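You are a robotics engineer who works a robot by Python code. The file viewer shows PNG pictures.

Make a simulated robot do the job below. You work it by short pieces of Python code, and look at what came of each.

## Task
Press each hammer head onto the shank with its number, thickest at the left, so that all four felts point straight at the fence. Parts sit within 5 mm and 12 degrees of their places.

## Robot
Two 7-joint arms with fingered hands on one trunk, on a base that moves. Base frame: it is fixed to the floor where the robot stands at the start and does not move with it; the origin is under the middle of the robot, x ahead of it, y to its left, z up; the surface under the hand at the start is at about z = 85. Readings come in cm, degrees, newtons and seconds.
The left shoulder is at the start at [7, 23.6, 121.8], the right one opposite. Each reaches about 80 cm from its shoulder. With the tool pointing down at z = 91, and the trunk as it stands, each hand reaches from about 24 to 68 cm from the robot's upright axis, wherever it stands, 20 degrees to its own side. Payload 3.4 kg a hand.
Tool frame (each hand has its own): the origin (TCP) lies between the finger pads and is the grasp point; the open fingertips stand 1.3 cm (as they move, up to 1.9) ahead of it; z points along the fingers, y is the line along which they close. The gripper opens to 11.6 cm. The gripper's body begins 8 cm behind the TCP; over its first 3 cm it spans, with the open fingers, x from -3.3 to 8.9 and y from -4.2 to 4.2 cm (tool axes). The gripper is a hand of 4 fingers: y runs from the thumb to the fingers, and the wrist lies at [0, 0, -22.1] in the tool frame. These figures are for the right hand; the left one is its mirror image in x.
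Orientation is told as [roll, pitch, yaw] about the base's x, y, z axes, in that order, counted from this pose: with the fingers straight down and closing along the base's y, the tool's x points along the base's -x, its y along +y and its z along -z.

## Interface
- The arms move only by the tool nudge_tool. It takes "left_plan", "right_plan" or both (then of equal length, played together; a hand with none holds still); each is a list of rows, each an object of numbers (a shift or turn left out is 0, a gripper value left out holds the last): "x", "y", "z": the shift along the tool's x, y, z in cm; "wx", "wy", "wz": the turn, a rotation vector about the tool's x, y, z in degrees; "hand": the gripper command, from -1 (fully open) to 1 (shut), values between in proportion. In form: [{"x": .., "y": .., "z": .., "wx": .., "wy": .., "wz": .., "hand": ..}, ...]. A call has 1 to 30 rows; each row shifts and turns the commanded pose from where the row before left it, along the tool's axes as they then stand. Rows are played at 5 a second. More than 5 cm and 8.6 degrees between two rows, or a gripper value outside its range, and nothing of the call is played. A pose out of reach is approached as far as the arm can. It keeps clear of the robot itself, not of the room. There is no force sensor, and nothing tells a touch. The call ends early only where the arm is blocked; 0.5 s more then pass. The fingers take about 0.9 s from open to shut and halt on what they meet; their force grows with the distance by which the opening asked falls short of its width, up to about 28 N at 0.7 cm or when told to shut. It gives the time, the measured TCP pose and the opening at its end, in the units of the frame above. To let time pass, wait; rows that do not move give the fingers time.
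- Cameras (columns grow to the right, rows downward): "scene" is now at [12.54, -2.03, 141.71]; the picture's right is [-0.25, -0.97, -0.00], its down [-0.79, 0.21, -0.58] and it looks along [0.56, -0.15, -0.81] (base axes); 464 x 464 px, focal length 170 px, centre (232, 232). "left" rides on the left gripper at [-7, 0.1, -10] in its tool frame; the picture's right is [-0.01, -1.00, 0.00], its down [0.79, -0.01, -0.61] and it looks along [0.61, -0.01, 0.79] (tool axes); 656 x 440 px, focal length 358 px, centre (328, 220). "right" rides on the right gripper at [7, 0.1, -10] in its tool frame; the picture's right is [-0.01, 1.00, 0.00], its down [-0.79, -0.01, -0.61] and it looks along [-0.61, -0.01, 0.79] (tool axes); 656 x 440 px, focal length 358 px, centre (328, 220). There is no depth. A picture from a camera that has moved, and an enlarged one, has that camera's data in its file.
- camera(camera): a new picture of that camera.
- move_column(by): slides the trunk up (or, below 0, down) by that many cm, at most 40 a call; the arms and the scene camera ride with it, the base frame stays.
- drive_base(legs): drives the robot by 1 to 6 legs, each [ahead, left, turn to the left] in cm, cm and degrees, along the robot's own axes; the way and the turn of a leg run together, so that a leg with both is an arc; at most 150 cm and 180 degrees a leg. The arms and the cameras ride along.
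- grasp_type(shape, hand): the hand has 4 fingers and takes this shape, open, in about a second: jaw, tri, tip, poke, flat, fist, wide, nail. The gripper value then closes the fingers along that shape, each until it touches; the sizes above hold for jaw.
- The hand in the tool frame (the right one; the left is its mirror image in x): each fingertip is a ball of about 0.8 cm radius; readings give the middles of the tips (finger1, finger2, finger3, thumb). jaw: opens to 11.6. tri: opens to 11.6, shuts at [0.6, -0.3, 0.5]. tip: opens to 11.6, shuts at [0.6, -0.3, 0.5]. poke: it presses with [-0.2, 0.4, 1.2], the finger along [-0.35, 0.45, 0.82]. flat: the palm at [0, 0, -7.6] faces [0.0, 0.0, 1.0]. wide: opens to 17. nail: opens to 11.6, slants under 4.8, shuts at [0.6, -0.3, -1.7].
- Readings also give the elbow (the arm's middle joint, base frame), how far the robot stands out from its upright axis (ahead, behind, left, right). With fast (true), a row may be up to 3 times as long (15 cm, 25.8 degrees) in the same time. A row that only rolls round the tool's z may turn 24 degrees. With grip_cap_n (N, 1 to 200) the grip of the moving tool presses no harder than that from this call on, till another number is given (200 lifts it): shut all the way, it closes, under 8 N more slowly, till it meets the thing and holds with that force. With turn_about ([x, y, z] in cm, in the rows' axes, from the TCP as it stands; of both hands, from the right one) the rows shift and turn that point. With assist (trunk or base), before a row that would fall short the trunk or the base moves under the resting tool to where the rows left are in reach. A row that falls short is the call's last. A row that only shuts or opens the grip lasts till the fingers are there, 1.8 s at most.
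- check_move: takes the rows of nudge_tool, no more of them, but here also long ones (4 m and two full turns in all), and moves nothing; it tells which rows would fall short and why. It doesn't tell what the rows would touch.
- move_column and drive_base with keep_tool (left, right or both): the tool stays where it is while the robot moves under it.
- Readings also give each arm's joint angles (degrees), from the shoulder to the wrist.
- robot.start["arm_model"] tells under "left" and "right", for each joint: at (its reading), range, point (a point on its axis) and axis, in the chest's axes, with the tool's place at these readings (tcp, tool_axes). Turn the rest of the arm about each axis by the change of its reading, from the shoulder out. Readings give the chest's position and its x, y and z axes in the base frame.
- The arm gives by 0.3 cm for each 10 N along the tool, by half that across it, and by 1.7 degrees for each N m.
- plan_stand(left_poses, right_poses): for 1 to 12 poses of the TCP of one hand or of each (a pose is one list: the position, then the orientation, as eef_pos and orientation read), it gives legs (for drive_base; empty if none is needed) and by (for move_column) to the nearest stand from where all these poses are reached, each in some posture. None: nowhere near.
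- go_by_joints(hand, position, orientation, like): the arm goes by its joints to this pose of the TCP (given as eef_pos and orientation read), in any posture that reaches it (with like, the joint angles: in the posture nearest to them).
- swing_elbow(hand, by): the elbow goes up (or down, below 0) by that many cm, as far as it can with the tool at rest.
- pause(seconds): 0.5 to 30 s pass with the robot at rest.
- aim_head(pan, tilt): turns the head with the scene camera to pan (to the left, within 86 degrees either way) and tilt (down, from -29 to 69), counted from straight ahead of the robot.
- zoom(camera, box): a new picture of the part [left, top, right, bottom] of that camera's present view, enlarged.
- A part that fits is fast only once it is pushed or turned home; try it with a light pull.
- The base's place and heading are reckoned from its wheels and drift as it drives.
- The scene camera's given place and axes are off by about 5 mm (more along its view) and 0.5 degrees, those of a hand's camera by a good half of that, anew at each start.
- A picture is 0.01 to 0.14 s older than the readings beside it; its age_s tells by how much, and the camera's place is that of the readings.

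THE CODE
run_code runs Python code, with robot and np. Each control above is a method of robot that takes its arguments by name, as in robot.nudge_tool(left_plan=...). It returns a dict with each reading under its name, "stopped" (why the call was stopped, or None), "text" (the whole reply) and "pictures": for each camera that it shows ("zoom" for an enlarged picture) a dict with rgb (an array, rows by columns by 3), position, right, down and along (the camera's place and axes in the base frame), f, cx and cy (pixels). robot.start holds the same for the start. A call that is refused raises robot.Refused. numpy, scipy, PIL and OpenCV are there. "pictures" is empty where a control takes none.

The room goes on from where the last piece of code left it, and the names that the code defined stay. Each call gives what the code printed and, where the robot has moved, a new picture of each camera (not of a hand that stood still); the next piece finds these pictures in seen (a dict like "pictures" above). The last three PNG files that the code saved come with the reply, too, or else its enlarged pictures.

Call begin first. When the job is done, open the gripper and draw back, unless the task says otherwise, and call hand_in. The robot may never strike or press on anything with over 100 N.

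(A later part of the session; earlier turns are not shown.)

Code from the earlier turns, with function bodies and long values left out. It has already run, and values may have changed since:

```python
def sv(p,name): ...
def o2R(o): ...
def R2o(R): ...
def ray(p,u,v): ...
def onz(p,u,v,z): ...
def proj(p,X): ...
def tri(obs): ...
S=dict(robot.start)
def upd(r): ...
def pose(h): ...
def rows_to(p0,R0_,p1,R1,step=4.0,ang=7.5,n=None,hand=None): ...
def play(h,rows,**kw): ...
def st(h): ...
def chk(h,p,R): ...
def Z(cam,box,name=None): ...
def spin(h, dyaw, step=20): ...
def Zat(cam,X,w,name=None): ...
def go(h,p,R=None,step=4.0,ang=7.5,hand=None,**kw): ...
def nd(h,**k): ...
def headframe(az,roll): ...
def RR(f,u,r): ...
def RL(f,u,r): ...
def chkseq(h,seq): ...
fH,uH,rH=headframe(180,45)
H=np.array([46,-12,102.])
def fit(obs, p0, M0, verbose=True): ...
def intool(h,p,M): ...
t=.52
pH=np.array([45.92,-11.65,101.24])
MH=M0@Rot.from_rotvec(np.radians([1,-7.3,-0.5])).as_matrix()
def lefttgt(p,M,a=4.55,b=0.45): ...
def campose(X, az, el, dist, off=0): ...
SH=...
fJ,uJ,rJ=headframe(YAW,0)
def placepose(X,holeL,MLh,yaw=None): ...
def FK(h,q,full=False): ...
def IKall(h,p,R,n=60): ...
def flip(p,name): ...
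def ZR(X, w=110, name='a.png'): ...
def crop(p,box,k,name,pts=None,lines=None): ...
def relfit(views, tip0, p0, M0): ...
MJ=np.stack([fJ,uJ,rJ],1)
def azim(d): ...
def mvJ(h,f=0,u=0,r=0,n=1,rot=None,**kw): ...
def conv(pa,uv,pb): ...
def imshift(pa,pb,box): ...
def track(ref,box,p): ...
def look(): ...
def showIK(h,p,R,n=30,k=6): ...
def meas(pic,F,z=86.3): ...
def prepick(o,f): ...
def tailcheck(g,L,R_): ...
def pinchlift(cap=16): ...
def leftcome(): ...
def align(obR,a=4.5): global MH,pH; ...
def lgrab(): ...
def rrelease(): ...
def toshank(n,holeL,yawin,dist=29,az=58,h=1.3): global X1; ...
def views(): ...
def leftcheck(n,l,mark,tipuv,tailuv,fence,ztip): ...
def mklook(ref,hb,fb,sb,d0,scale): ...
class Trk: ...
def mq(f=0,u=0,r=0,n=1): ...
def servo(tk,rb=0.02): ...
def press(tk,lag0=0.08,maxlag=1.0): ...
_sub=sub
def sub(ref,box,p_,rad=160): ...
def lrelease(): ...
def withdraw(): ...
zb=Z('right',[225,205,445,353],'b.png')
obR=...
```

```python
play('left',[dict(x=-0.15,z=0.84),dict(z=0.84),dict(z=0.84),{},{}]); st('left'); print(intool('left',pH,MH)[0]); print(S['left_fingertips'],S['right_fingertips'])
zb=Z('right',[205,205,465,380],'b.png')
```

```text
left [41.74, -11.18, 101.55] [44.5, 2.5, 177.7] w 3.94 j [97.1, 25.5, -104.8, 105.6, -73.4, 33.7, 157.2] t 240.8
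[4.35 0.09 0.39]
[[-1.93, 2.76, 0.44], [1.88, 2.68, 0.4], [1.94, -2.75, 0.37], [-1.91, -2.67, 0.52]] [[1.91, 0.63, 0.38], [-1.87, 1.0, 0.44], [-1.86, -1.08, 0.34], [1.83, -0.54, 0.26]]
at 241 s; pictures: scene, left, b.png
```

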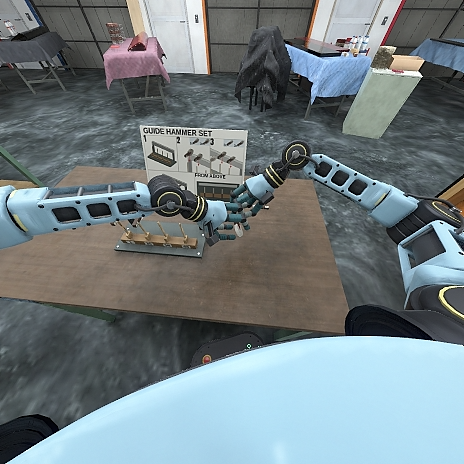

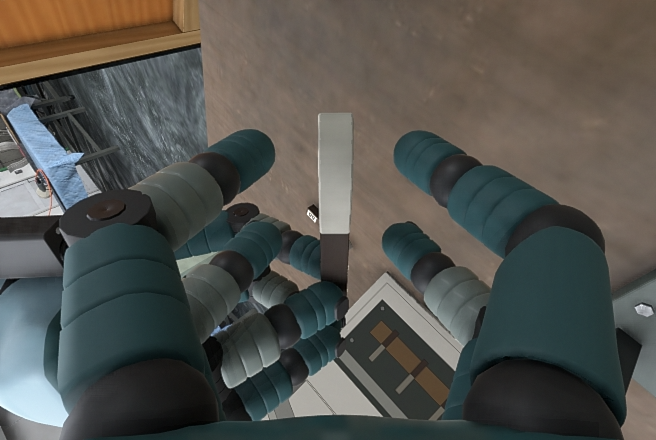

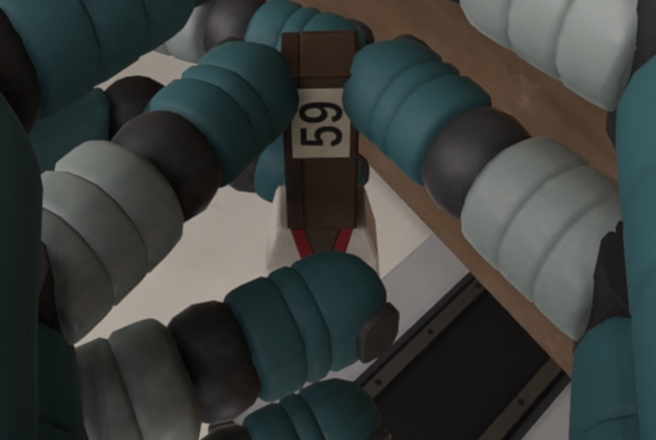

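```python
nd('left',x=-0.04,y=-0.07,z=-0.08)
zb=lgrab()
```

```text
[41.69, -11.13, 101.58] [44.5, 2.5, 177.7] 3.94 [[-1.93, 2.76, 0.44], [1.88, 2.68, 0.4], [1.94, -2.75, 0.37], [-1.91, -2.67, 0.52]]
[41.75, -11.3, 101.64] [44.5, 2.5, 177.7] 0.68 [[-1.86, 1.48, 0.37], [1.94, 1.22, 0.45], [1.85, -1.31, 0.48], [-1.93, -1.22, 0.55]]
[41.74, -11.3, 101.6] [44.5, 2.5, 177.7] 0.75 [[-1.94, 1.06, 0.43], [1.98, 1.07, 0.41], [1.88, -0.97, 0.49], [-1.9, -0.94, 0.42]]
at 245 s; pictures: scene, left, b.png
```

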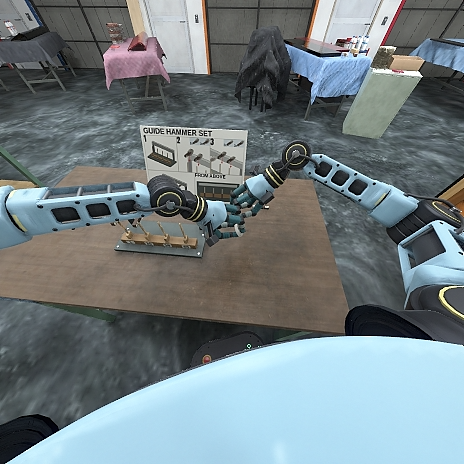

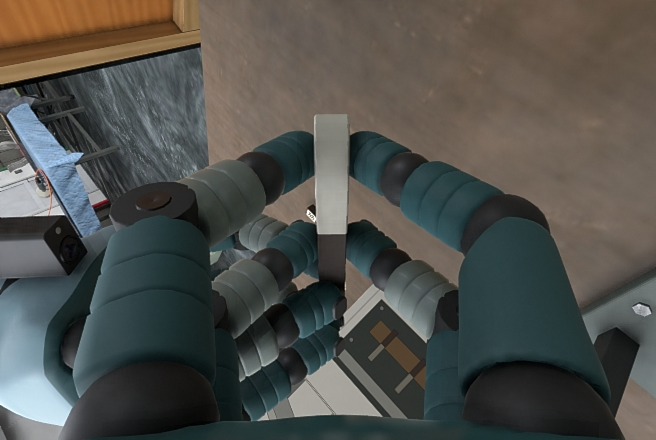

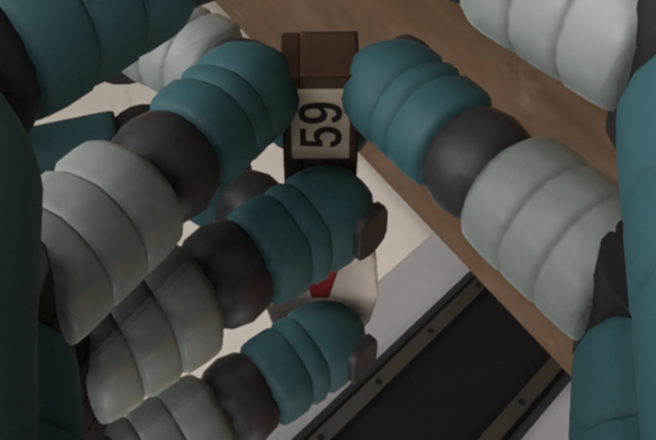

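```python
v1,v1b=rrelease()
```

```text
[47.44, -12.11, 102.11] [-45.0, 0.1, 179.8] 3.46 [[1.89, 2.5, 0.44], [-1.89, 2.67, 0.54], [-1.89, -2.52, 0.52], [1.8, -2.51, 0.51]]
right [49.74, -17.73, 107.77] [-45.0, 0.1, 179.8] w 3.46 j [62.8, 57.6, -51.0, 94.4, -65.4, 81.4, -57.3] t 247.1
[41.75, -11.32, 101.62] [44.5, 2.5, 177.7] 0.77 [[-1.83, 1.08, 0.25], [1.89, 0.94, 0.38], [1.86, -0.9, 0.44], [-1.87, -0.9, 0.21]]
right [46.15, -22.81, 104.03] [-45.2, 0.5, 179.8] w 3.46 j [52.7, 70.1, -48.9, 100.1, -59.9, 77.8, -67.0] t 248.7
right [43.24, -20.95, 98.22] [1.5, -67.6, 88.7] w 7.54 j [39.4, 73.4, -56.7, 96.3, -33.6, 65.8, -5.5] t 252.0
at 252 s; pictures: scene, right, a.png, b.png
```

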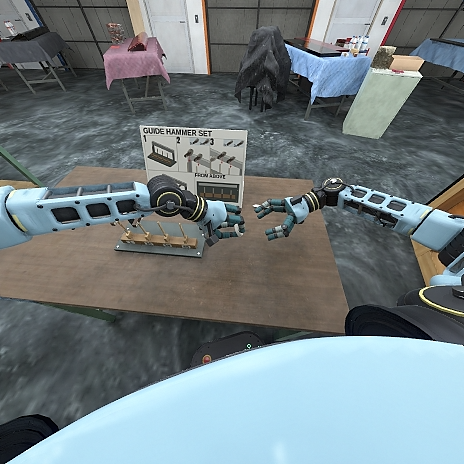

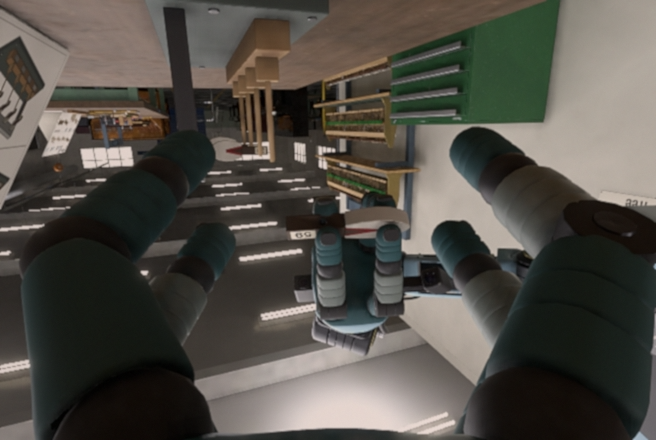

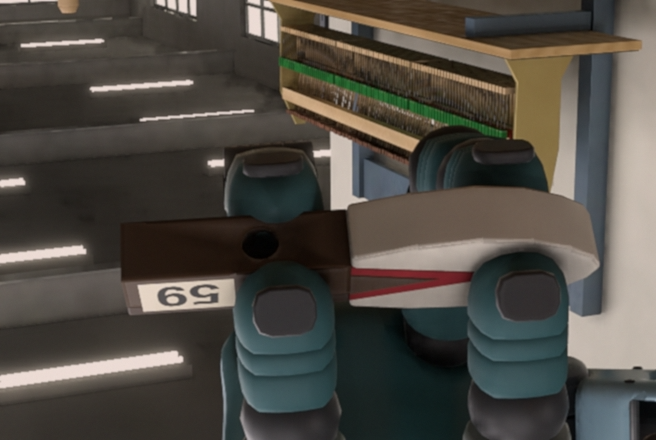

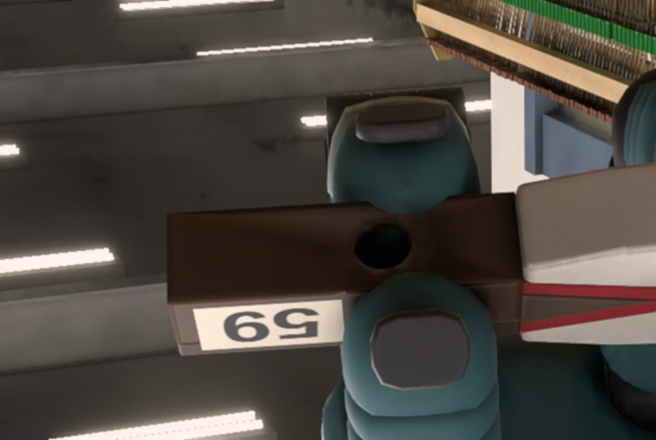

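```python
toshank(59,np.array([2.58,0,.8]),0.0,dist=27,h=1.2)
a1,s1,l1=views()
```

```text
right [42.8, -27.27, 102.17] [1.3, -67.5, 88.7] w 7.54 j [40.5, 79.7, -53.4, 92.0, -29.0, 76.0, -7.0] t 253.4
left [41.81, -3.86, 112.17] [0.0, 0.2, -179.9] w 0.73 j [122.2, 8.5, -103.7, 88.1, -58.1, 83.8, 164.0] t 255.6
left [41.8, -3.82, 112.01] [0.0, -0.1, -20.1] w 0.73 j [104.4, 9.8, -84.4, 88.2, -76.2, 98.1, -30.0] t 259.6
left [53.85, 11.33, 109.33] [-0.1, 0.0, -19.9] w 0.73 j [99.9, 25.9, -87.6, 76.1, -83.0, 98.4, -59.0] t 261.7
left [53.91, 11.05, 103.25] [0.1, -0.4, -20.5] w 0.73 j [96.2, 26.9, -92.3, 79.2, -85.1, 91.2, -58.3] t 263.0
left [54.05, 11.23, 101.32] [0.1, 0.2, -20.5] w 0.73 j [94.3, 26.7, -93.2, 78.5, -86.1, 89.7, -58.8] t 264.1
right [43.03, -17.77, 106.93] [-0.1, -75.4, 71.8] w 5.77 j [35.3, 90.2, -52.8, 120.6, -13.6, 38.8, -6.2] t 265.9
right [42.38, -2.12, 107.0] [0.8, -75.5, 57.7] w 5.82 j [43.0, 66.3, -63.3, 138.9, -144.0, 18.6, 120.7] t 268.4
right [43.29, -1.18, 103.91] [-1.1, -75.3, 59.3] w 5.82 j [35.3, 60.7, -60.5, 134.4, -146.5, 18.8, 115.6] t 269.2
at 270 s; pictures: scene, right, left, a.png, b.png, c.png
```

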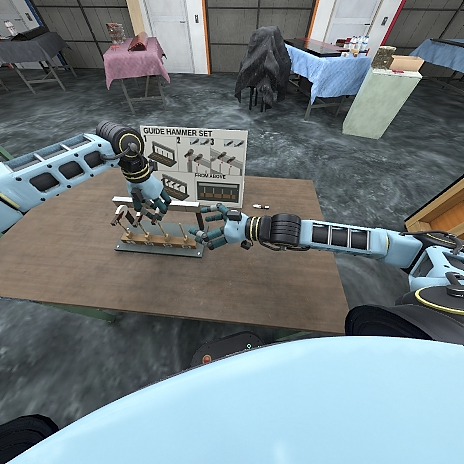

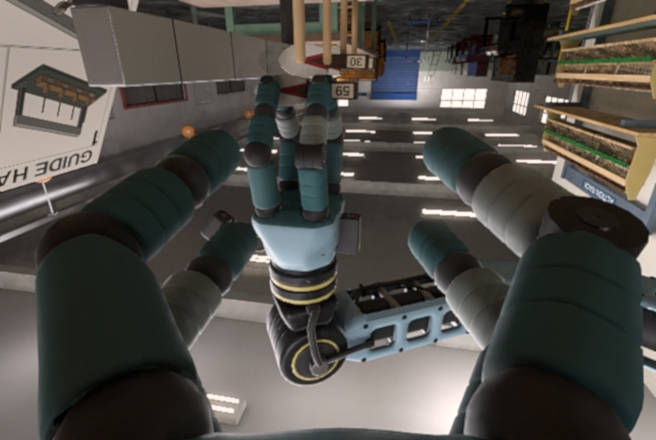

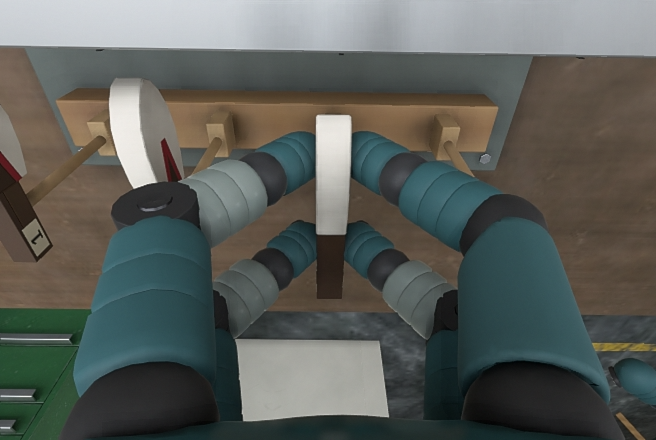

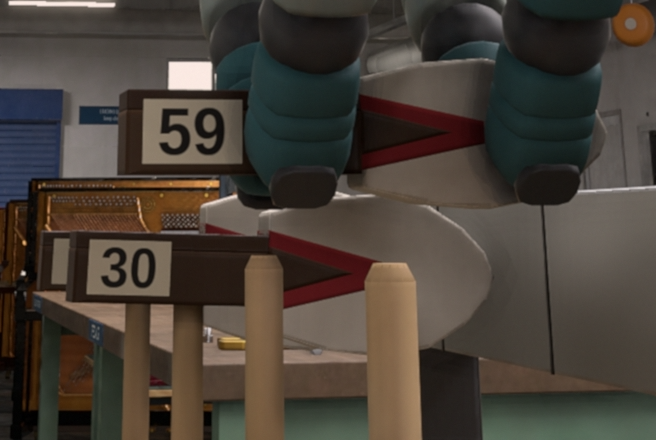

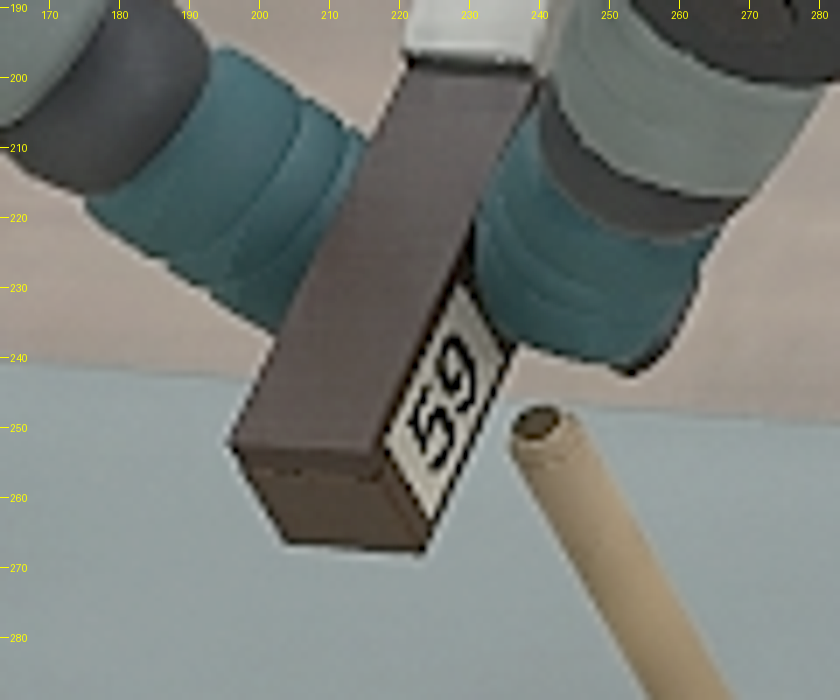

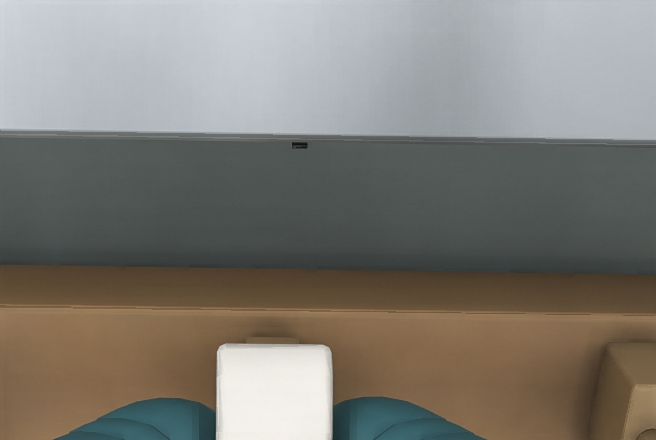

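```python
vA=(a1,[((0,.6,t),(128,89)),((0,-.6,t),(127,174)),((0,.6,-t),(119,92)),((.22,.46,t),(144,98)),((.22,-.46,t),(142,164)),((1.7,.46,t),(243,99)),((1.7,-.46,t),(243,164)),((4.88,0,t),(445,132)),((7.42,0,t),(607,132))],(263.5,254.5))
vS=(s1,[((0,.6,-t),(195.4,252.3)),((0,.6,t),(215.8,253.4)),((0,-.6,t),(223.7,268.2)),((0,-.6,-t),(203.5,266.7)),((.22,.46,t),(218,251.6)),((.22,-.46,t),(224.5,263)),((1.7,.46,t),(228.5,228.3)),((1.7,-.46,t),(235,239.5)),((3.5,.6,-t),(221.3,198.7)),((3.5,.6,t),(240,200))],(239.7,249.4))
p,M=relfit([vA,vS],SH[59],SH[59]+[0,0,2]-2*fJ,MJ)
leftcheck(59,l1,(300,145),(275,344),(329,299),[(0,47),(656,56)],101.1)
tk=Trk(59,a1,s1,p,M,(138,94,246,168),[(20,300,120,350),(360,340,440,400)],(212,232,234,264),(250,280,340,380))
tk()
```

```text
rms 0.027 max 0.07 shifts [ 0.3  -0.03 -0.11 -0.05]
hole - tip (f,u,r) [ 0.07  1.12 -0.18]  rot about f,u,r [ 0.66 -0.81  0.39]
fence -20.64 head -20.92 mark [7.32 1.15 0.29] tip [5.83 1.85 0.09] tail [-1.59  2.45  0.02] hole r - mark line -0.22
   off(f,u,r) [ 0.07  1.12 -0.18] res [-0.01  0.01  0.01 -0.02] q [1. 1. 1. 1.]
at 270 s; pictures: a.png, b.png
```

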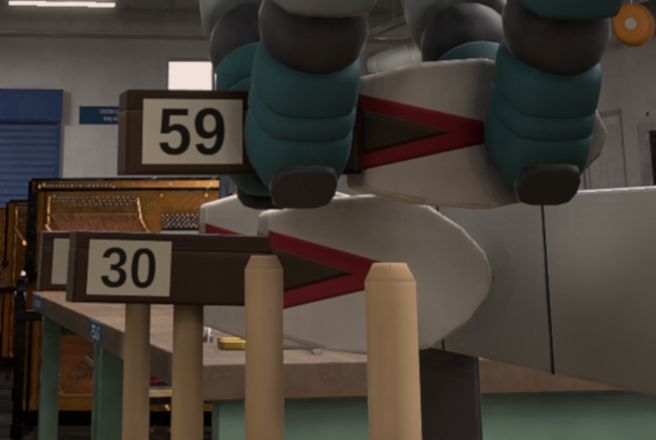

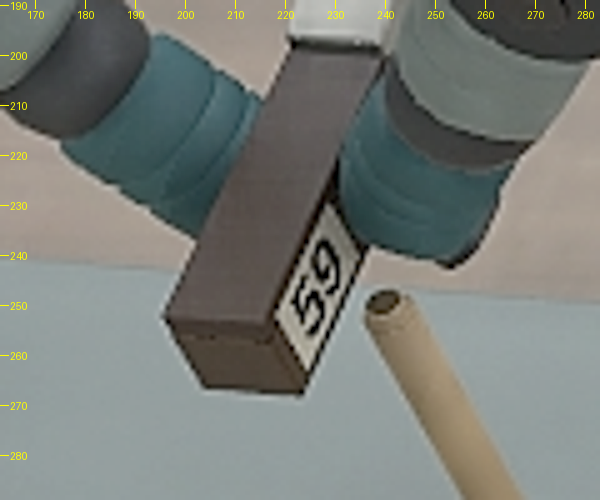

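```python
_sub2=sub
def sub(ref,box,p_,rad=200): return _sub(ref,box,p_,rad)
servo(tk,rb=0.035)
```

```text
cmd [-0.05 -0.2   0.15] tcp [54.02, 11.24, 101.07]
   off(f,u,r) [ 0.04  0.94 -0.04] res [ 0.17 -0.1  -0.08  0.34] q [0.98 0.97 0.79 0.99]
cmd [-0.03 -0.2   0.05] tcp [53.91, 11.27, 100.93]
   off(f,u,r) [-0.01  0.75 -0.03] res [-0.    0.    0.   -0.01] q [0.98 0.99 0.95 0.99]
cmd [ 0.   -0.2   0.04] tcp [53.99, 11.03, 100.6]
   off(f,u,r) [ 0.02  0.48 -0.01] res [-0.19  0.1   0.09 -0.38] q [0.93 0.97 0.81 0.99]
cmd [-0.02 -0.2   0.03] tcp [53.93, 11.05, 100.34]
   off(f,u,r) [0.05 0.32 0.02] res [-0.06  0.04  0.03 -0.13] q [0.95 0.99 0.87 0.99]
cmd [-0.04 -0.18  0.01] tcp [53.85, 11.1, 100.27]
   off(f,u,r) [-0.02  0.15  0.03] res [-0.1   0.06  0.05 -0.21] q [0.92 0.98 0.85 0.99]
cmd [ 0.01 -0.13  0.  ] tcp [53.84, 11.2, 100.12]
   off(f,u,r) [ 0.02  0.04 -0.02] res [-0.09  0.05  0.04 -0.19] q [0.92 0.97 0.91 0.99]
cmd [-0.01 -0.13  0.03] tcp [53.89, 11.19, 100.02]
   off(f,u,r) [ 0.01 -0.09  0.01] res [ 0.05 -0.03 -0.02  0.11] q [0.91 0.98 0.88 0.95]
cmd [-0.01 -0.13  0.01] tcp [53.88, 11.02, 99.98]
   off(f,u,r) [ 0.   -0.16  0.  ] res [-0.17  0.09  0.08 -0.36] q [0.9  0.98 0.77 0.96]
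at 276 s; pictures: scene, left, a.png, b.png
```

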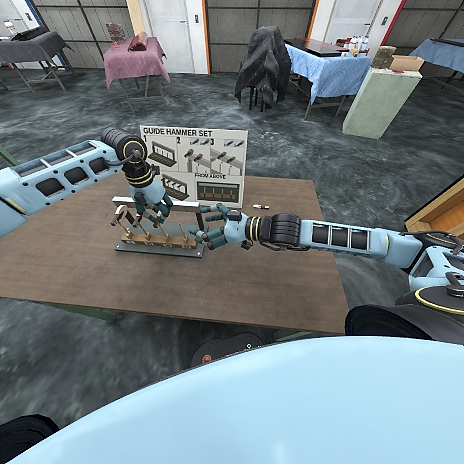

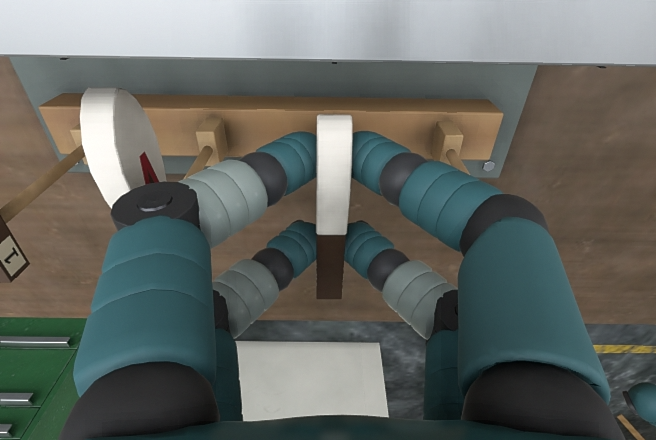

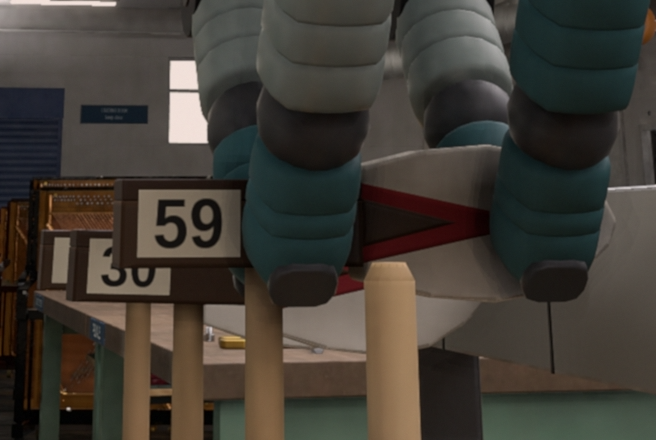

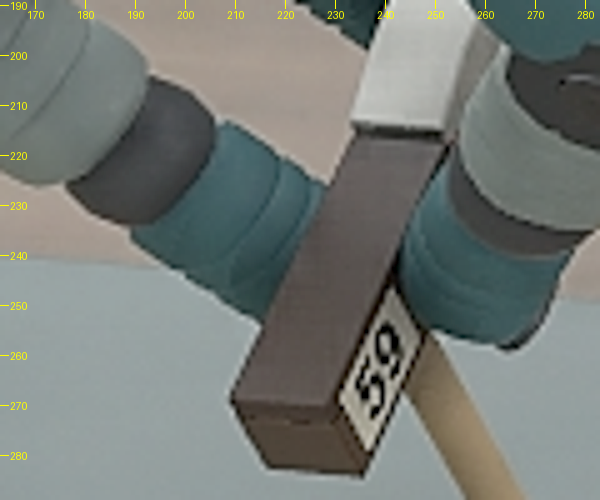

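```python
lag=press(tk)
```

```text
cmd [ 0.   -0.18  0.  ] tcp [53.84, 11.17, 99.82]
   off(f,u,r) [ 0.01 -0.21  0.01] res [ 0.04 -0.02 -0.02  0.07] q [0.9  0.98 0.88 0.96]
      depth 0.21 lag 0.21
cmd [ 0.   -0.18  0.  ] tcp [53.83, 11.12, 99.77]
   off(f,u,r) [ 0.02 -0.26 -0.01] res [-0.08  0.05  0.04 -0.17] q [0.89 0.99 0.85 0.95]
      depth 0.26 lag 0.34
cmd [ 0.   -0.18  0.  ] tcp [53.81, 11.11, 99.69]
   off(f,u,r) [ 0.03 -0.3   0.01] res [ 0.07 -0.04 -0.03  0.16] q [0.88 0.98 0.74 0.97]
      depth 0.3 lag 0.48
cmd [ 0.   -0.18  0.  ] tcp [53.9, 11.11, 99.57]
   off(f,u,r) [ 0.03 -0.39 -0.  ] res [-0.07  0.04  0.03 -0.14] q [0.88 0.99 0.88 0.97]
      depth 0.39 lag 0.57
cmd [ 0.   -0.18  0.  ] tcp [53.87, 11.2, 99.46]
   off(f,u,r) [ 0.03 -0.45  0.  ] res [-0.    0.    0.   -0.01] q [0.86 0.97 0.84 0.97]
      depth 0.45 lag 0.69
cmd [ 0.   -0.18  0.  ] tcp [53.82, 11.19, 99.16]
   off(f,u,r) [ 0.02 -0.75  0.01] res [-0.13  0.07  0.06 -0.27] q [0.83 0.96 0.86 0.97]
      depth 0.75 lag 0.57
cmd [ 0.   -0.18  0.  ] tcp [53.94, 11.17, 99.1]
   off(f,u,r) [ 0.02 -0.79  0.05] res [-0.38  0.21  0.17 -0.81] q [0.81 0.94 0.81 0.97]
      depth 0.79 lag 0.72
cmd [ 0.   -0.18  0.  ] tcp [53.93, 11.18, 99.07]
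   off(f,u,r) [ 0.01 -0.78  0.03] res [-0.42  0.23  0.18 -0.89] q [0.81 0.93 0.81 0.96]
      depth 0.78 lag 0.91
cmd [ 0.   -0.18  0.  ] tcp [53.91, 10.96, 98.88]
   off(f,u,r) [ 0.   -0.75  0.07] res [-0.72  0.4   0.32 -1.53] q [0.8  0.94 0.73 0.95]
      depth 0.75 lag 1.11
lag limit
at 284 s; pictures: scene, left, a.png, b.png
```

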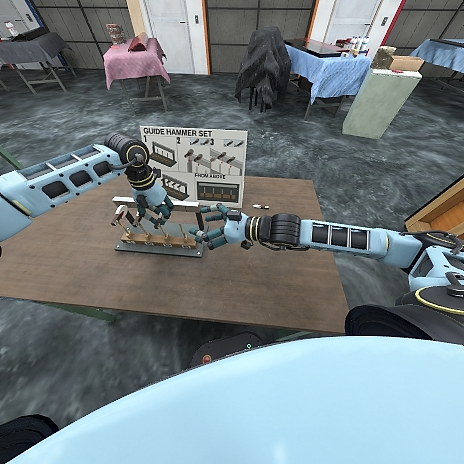

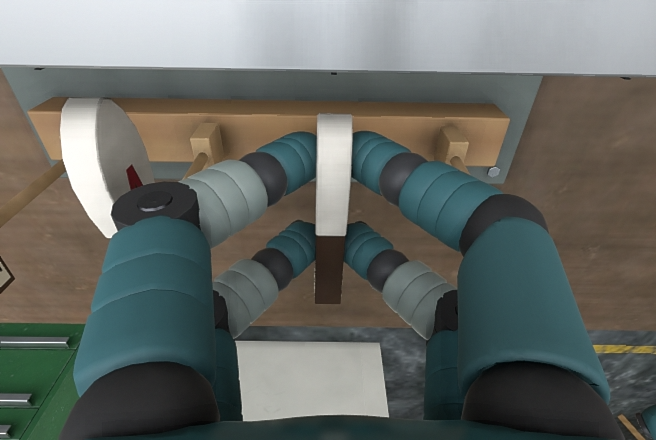

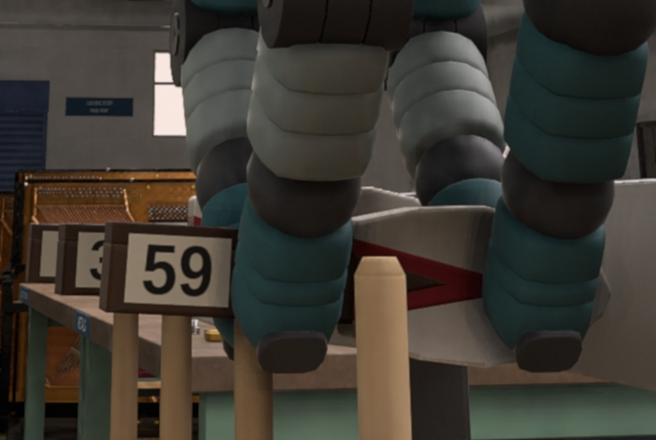

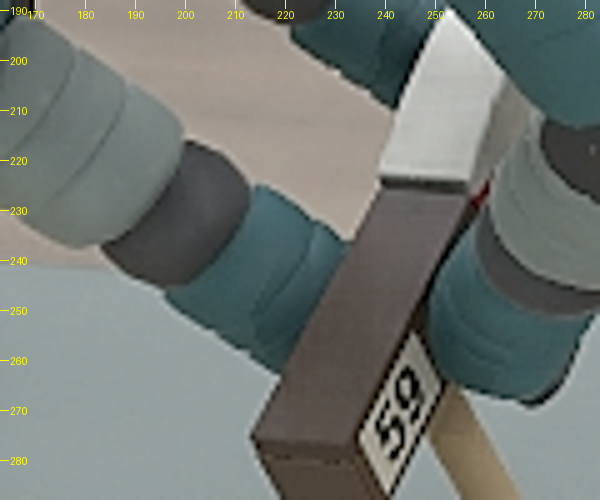

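```python
mq(0,0.98,0,n=5); tk()
mq(0,0.25,0,n=2); tk()
mq(0,-0.25,0,n=2); tk()
```

```text
cmd [0.   0.98 0.  ] tcp [53.86, 11.05, 99.21]
   off(f,u,r) [ 0.02 -0.88  0.02] res [-0.29  0.16  0.13 -0.62] q [0.81 0.87 0.83 0.97]
cmd [0.   0.25 0.  ] tcp [53.88, 11.26, 99.29]
   off(f,u,r) [ 0.01 -0.91  0.02] res [-0.18  0.1   0.08 -0.4 ] q [0.81 0.85 0.82 0.98]
cmd [ 0.   -0.25  0.  ] tcp [53.87, 11.26, 99.25]
   off(f,u,r) [ 0.03 -0.91  0.  ] res [-0.12  0.06  0.05 -0.25] q [0.81 0.87 0.85 0.97]
at 287 s; pictures: scene, a.png, b.png
```

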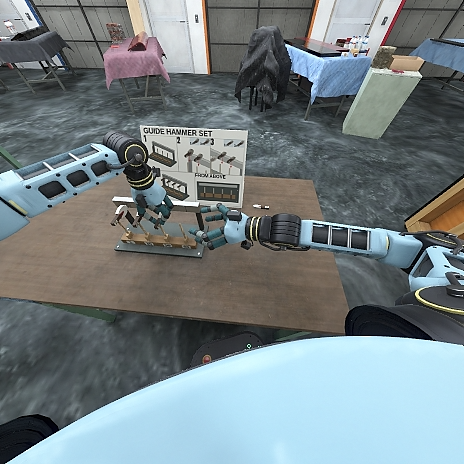

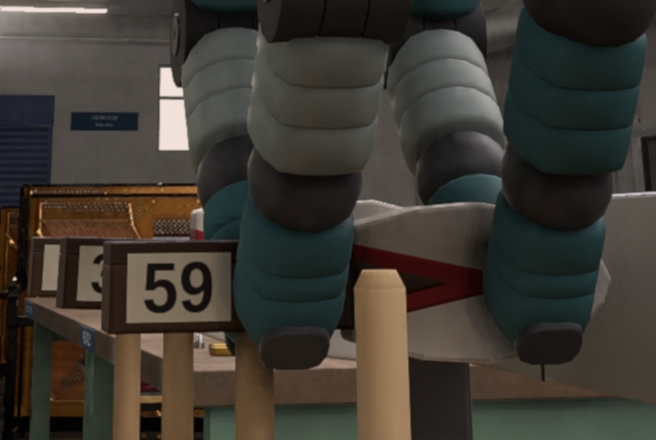

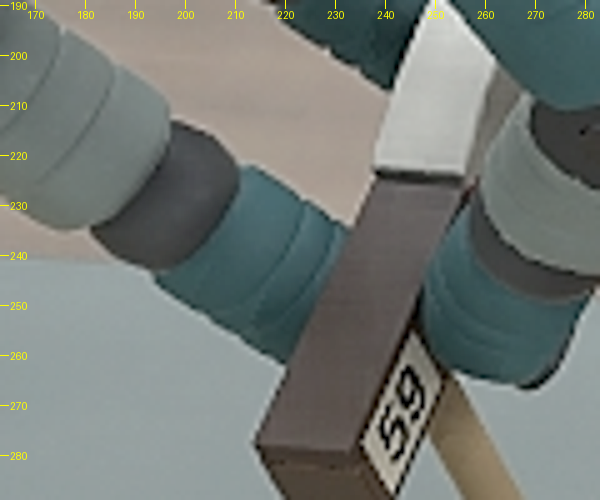

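```python
lrelease()
withdraw()
go('right',[52,-33,101],[0,0,69])
go('right',[59.6,-32.9,94],[0,0,69],hand=0,step=3)
play('right',[{},{}])
g1=Zat('right',[61.4,-28.3,86.2],200,'c.png')
```

```text
[53.84, 11.19, 99.29] [0.1, 0.2, -20.6] 3.05 [[-1.84, 2.35, 0.46], [1.91, 2.31, 0.43], [1.91, -2.31, 0.57], [-1.83, -2.31, 0.45]]
moved (f,u,r) [0.13 6.82 0.01] pos [53.96, 11.14, 106.12] [0.0, 0.2, -20.6] [[-1.84, 2.35, 0.46], [1.91, 2.31, 0.43], [1.91, -2.31, 0.57], [-1.83, -2.31, 0.45]]
right [43.28, -4.08, 109.99] [-1.3, -75.1, 59.3] w 5.82 j [46.1, 70.2, -59.2, 139.7, -128.9, 19.3, 111.8] t 291.3
right [44.13, -16.22, 111.81] [1.0, -75.6, 69.0] w 5.81 j [44.0, 89.6, -52.2, 124.0, -20.4, 35.6, 9.0] t 292.9
left [49.86, 15.9, 116.18] [0.0, -0.1, -20.0] w 3.05 j [107.2, 35.5, -84.2, 85.6, -77.0, 106.4, -57.3] t 294.0
right [44.85, -24.03, 104.04] [-0.2, 0.3, 100.1] w 5.81 j [73.4, 56.1, -62.1, 110.3, -94.4, 106.1, 41.3] t 296.8
right [51.96, -32.96, 100.84] [0.1, -0.3, 68.9] w 5.81 j [71.9, 55.7, -62.7, 87.9, -100.6, 101.2, 49.8] t 298.4
right [59.6, -32.92, 94.14] [0.3, 0.2, 68.9] w 5.81 j [72.9, 38.2, -67.2, 56.9, -107.7, 92.6, 36.8] t 299.8
at 300 s; pictures: scene, right, left, a.png, b.png, c.png
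```

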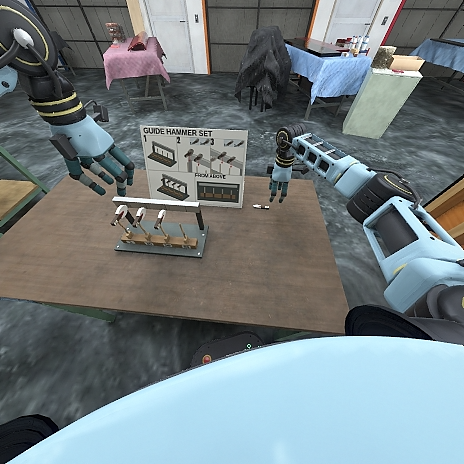

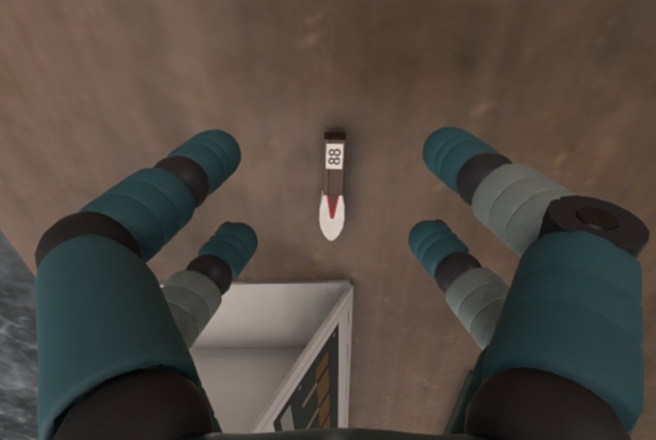

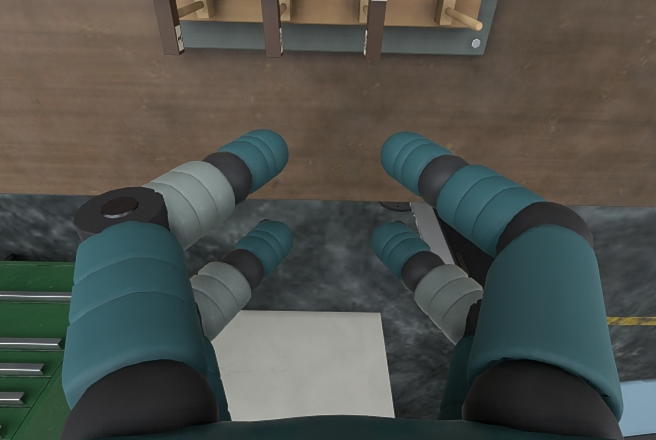

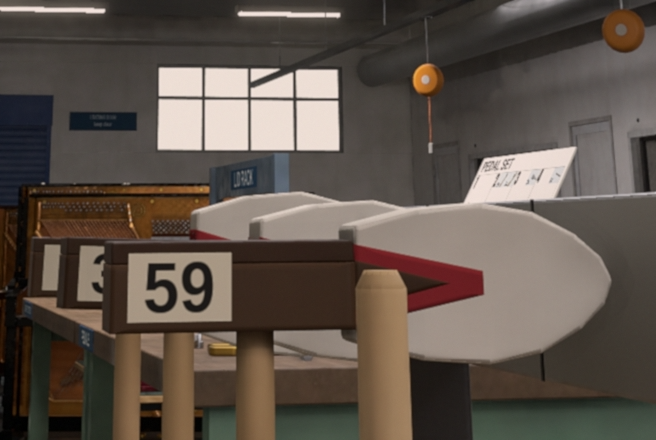

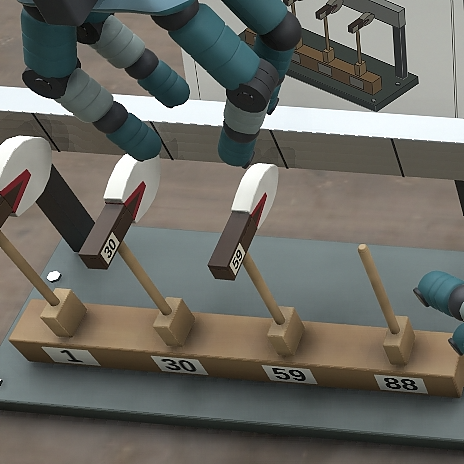

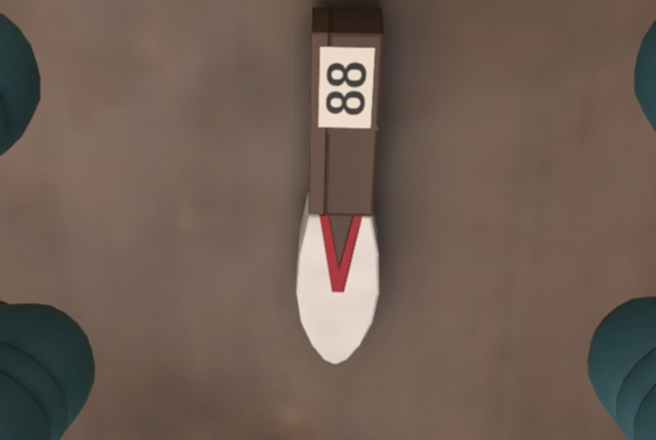

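```python
o88,f88,D88=meas(g1,dict(tailL=(312,32),tailR=(384,33),tip=(335,364),redL=(320,214),redR=(362,215),feltL=(308,214),feltR=(374,215),vtip=(338,269),vL=(332,291),lab=(318,127),wL=(296,289),wR=(379,290)))
g2=prepick(o88,f88)
```

```text
[ 59.73 -31.64  86.3 ] 66.95787494687156 {'tailL': array([0.  , 0.58]), 'tailR': array([-0.  , -0.58]), 'tip': array([ 7.08, -0.  ]), 'redL': array([3.53, 0.38]), 'redR': array([ 3.53, -0.38]), 'feltL': array([3.53, 0.59]), 'feltR': array([ 3.53, -0.6 ]), 'vtip': array([4.75, 0.01]), 'vL': array([5.27, 0.11]), 'lab': array([1.75, 0.45]), 'wL': array([5.23, 0.79]), 'wR': array([ 5.22, -0.78])}
right [59.43, -32.96, 90.1] [-0.1, 0.0, 66.8] w 2.85 j [69.1, 37.5, -68.1, 55.7, -108.7, 87.6, 38.6] t 301.3
right [59.34, -32.82, 87.36] [0.0, 0.1, 67.3] w 2.94 j [67.0, 36.1, -68.7, 52.9, -109.1, 84.4, 37.0] t 302.8
at 303 s; pictures: scene, right, a.png
```

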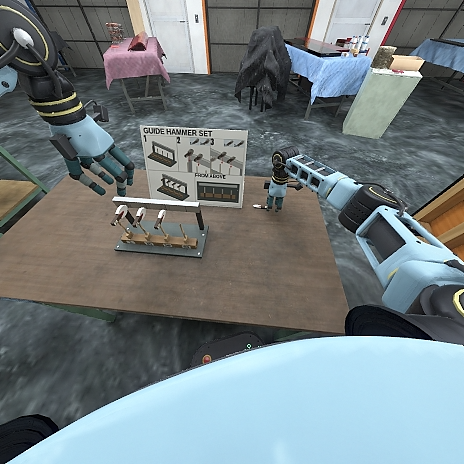

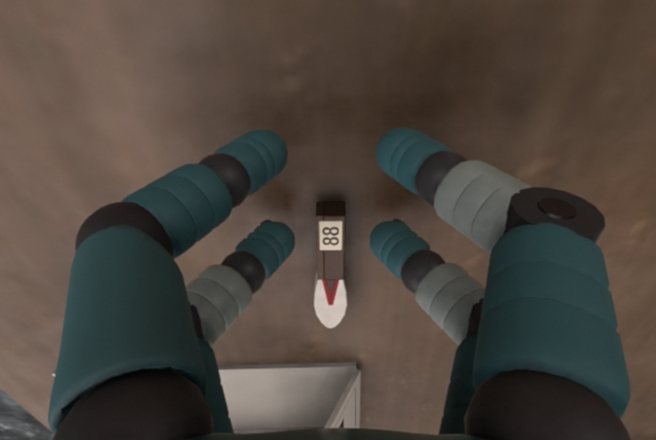

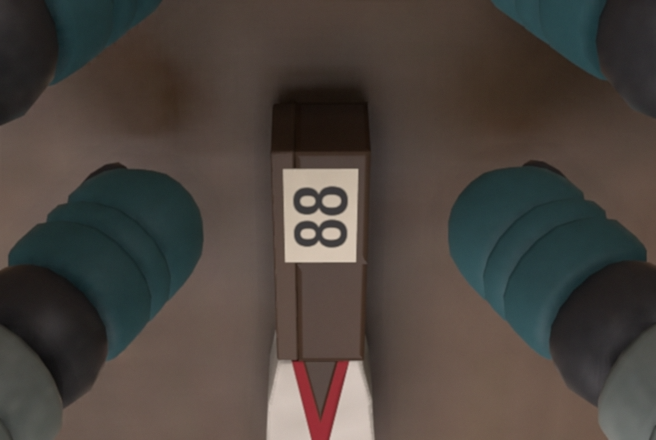

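```python
nd('right',x=0.2,y=-0.05,z=0.5)
nd('right',z=0.25)
nd('right',z=0.15)
play('right',[{},{}]); st('right')
g3=Z('right',[233,170,433,304],'a.png')
```

```text
[59.35, -33.14, 86.83] [0.1, 0.1, 67.2] 2.94 [[1.81, 2.18, 0.39], [-1.94, 2.28, 0.38], [-1.97, -2.2, 0.51], [1.85, -2.22, 0.45]]
[59.31, -33.1, 86.49] [0.0, 0.1, 67.3] 2.94 [[1.81, 2.18, 0.39], [-1.94, 2.28, 0.38], [-1.97, -2.2, 0.51], [1.85, -2.22, 0.45]]
[59.44, -33.09, 86.53] [0.0, 0.1, 67.3] 2.94 [[1.81, 2.18, 0.39], [-1.94, 2.28, 0.38], [-1.97, -2.2, 0.51], [1.85, -2.22, 0.45]]
right [59.39, -33.09, 86.53] [0.0, 0.1, 67.3] w 2.94 j [66.3, 35.7, -68.9, 51.8, -109.2, 83.3, 36.4] t 305.2
at 305 s; pictures: scene, right, a.png
```

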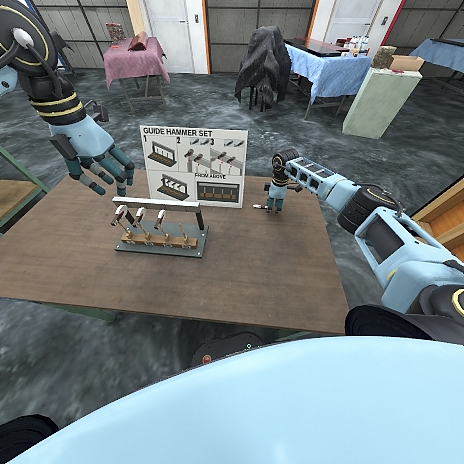

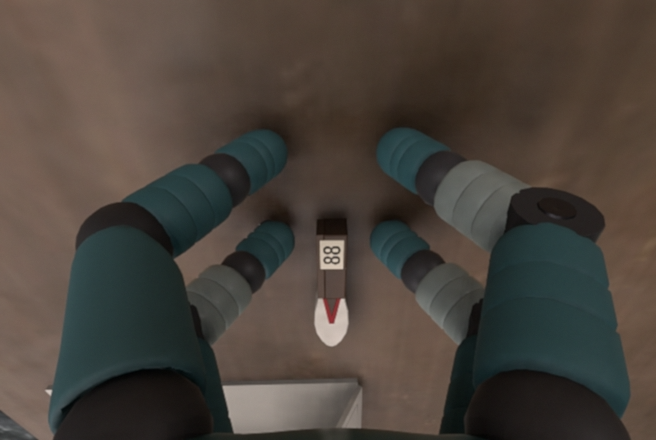

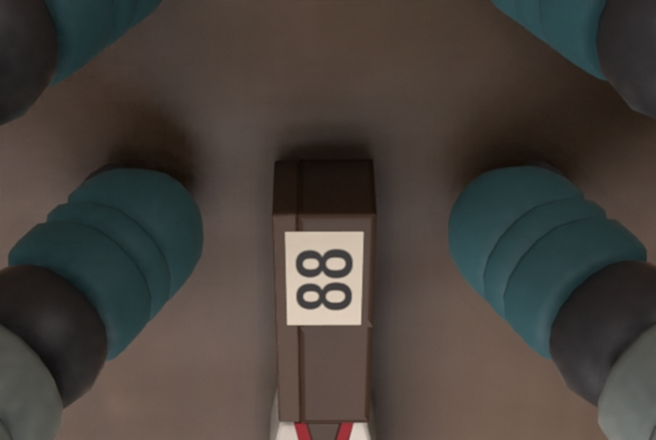

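```python
nd('right',x=-0.09,z=0.12)
g4=pinchlift()
```

```text
[59.46, -33.03, 86.41] [0.0, 0.1, 67.2] 2.94 [[1.81, 2.18, 0.39], [-1.94, 2.28, 0.38], [-1.85, -2.28, 0.37], [1.85, -2.22, 0.45]]
[59.46, -33.01, 86.44] [-0.1, 0.0, 67.2] 0.3 [[1.91, 0.77, 0.49], [-1.89, 1.43, 0.55], [-1.89, -1.33, 0.56], [1.79, -0.66, 0.43]]
[59.38, -32.84, 86.43] [0.1, 0.0, 67.3] 0.37 [[1.89, 0.47, 0.39], [-1.9, 1.3, 0.38], [-1.95, -1.0, 0.41], [1.84, -0.51, 0.29]]
[59.42, -32.94, 89.55] 0.37 [[1.89, 0.47, 0.39], [-1.9, 1.3, 0.38], [-1.95, -1.0, 0.41], [1.84, -0.51, 0.29]]
at 310 s; pictures: scene, right, a.png
```

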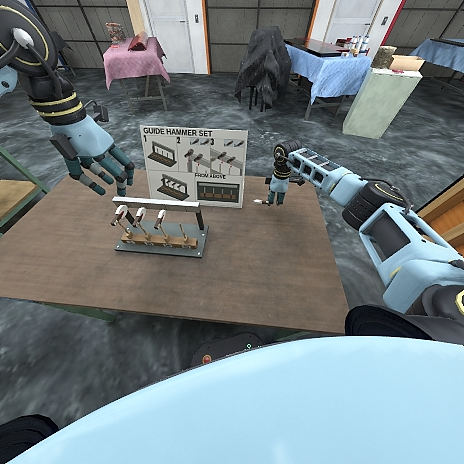

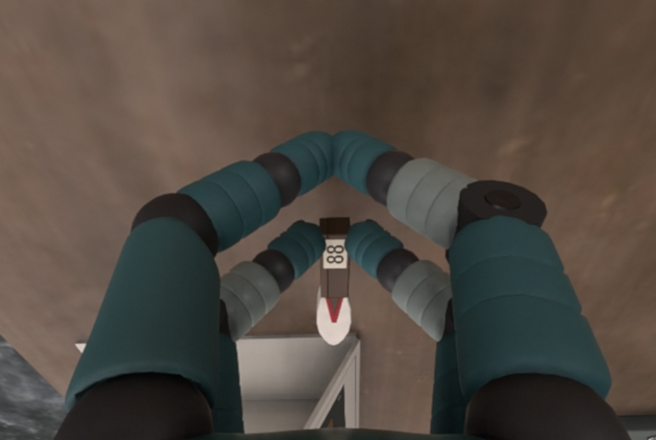

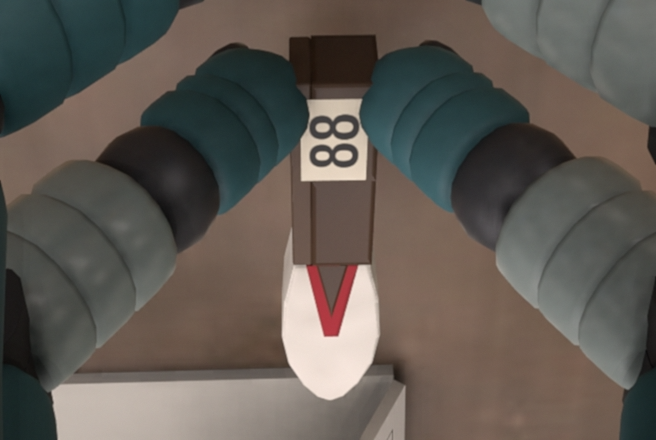

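```python
go('right',[48,-30,96],[0,0,67],step=2)
spin('right',113,step=8)
go('right',H-1.3*fH,RR(fH,uH,rH),step=2,ang=5)
leftcome()
zb=Z('right',[225,205,445,353],'b.png')
```

```text
right [47.88, -29.95, 95.87] [-0.1, 0.2, 66.8] w 0.37 j [64.0, 60.2, -64.0, 100.9, -102.1, 95.4, 60.5] t 312.3
right [48.0, -29.88, 95.94] [0.0, -0.3, 179.8] w 0.37 j [66.5, 60.5, -67.0, 100.6, -100.6, 94.2, -52.5] t 315.9
right [46.92, -12.03, 102.2] [-44.8, 0.2, 180.0] w 0.37 j [55.3, 56.4, -53.9, 104.4, -72.3, 70.7, -52.4] t 318.4
left [48.2, 10.22, 117.92] [0.0, 0.0, 79.7] w 3.82 j [115.2, 28.2, -91.2, 84.7, -68.7, 102.3, 48.4] t 321.8
left [43.96, 1.77, 116.24] [0.4, 0.2, -179.7] w 3.82 j [123.6, 17.6, -101.2, 88.1, -58.2, 90.6, 157.9] t 325.0
left [41.14, -6.48, 106.4] [44.7, -0.4, 179.8] w 3.85 j [99.8, 36.4, -99.8, 112.6, -68.0, 40.8, 156.9] t 327.0
at 327 s; pictures: scene, right, left, b.png
```

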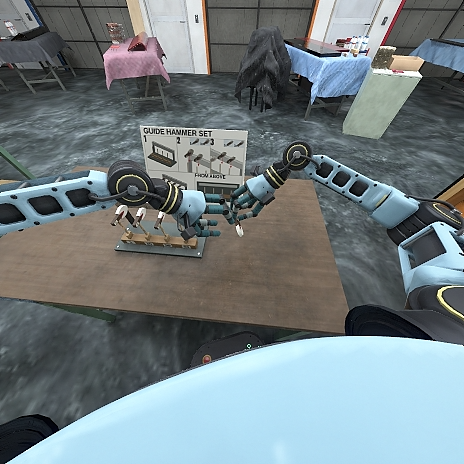

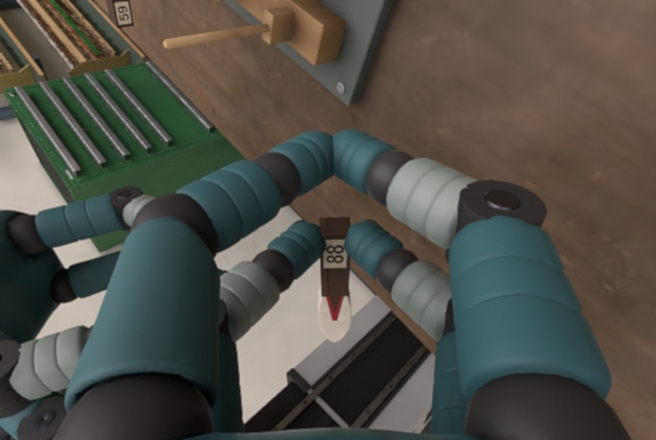

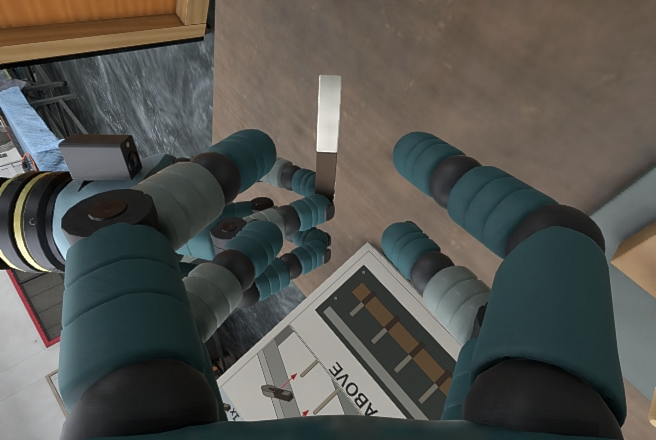

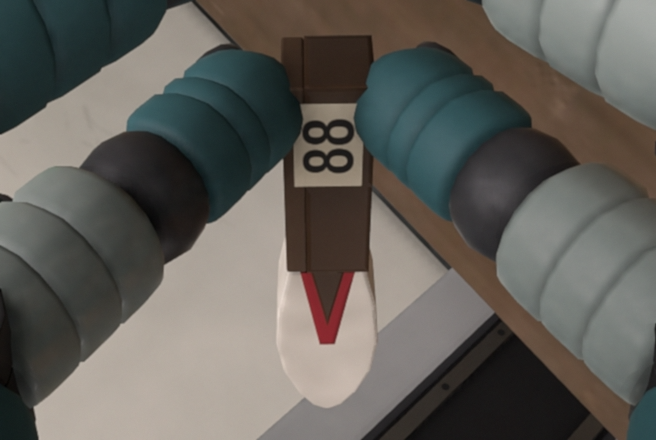

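```python
obR=[(zb,(0,.6,t),(282,38)),(zb,(0,-.6,t),(372,36)),(zb,(1.7,.46,-t),(294,187)),(zb,(1.7,-.46,-t),(362,186)),(zb,(3.5,.38,-t),(301,271)),(zb,(3.5,-.38,-t),(354,271)),(zb,(4.72,0,-t),(327,323)),(zb,(5.24,.11,-t),(320,344)),(zb,(7.05,0,-t),(328,408))]
za=align(obR,a=4.4)
```

```text
res [[-0.02, -0.0], [0.01, 0.01], [-0.01, -0.01], [0.01, -0.01], [0.0, 0.01], [0.0, 0.01], [0.01, -0.0], [0.01, -0.01], [-0.01, 0.0]]
[ 45.52 -11.81 101.65] [ 0.1  -2.44 -0.19] [-1.5   0.16  0.7 ]
left [41.18, -9.69, 103.6] [45.2, 2.5, 178.2] w 3.85 j [97.6, 30.3, -102.6, 109.9, -73.8, 35.4, 158.2] t 328.3
[ 4.33 -0.11  2.95] [[-1.9, 2.75, 0.45], [1.84, 2.7, 0.51], [1.89, -2.7, 0.5], [-1.85, -2.7, 0.45]]
at 329 s; pictures: scene, left, a.png
```

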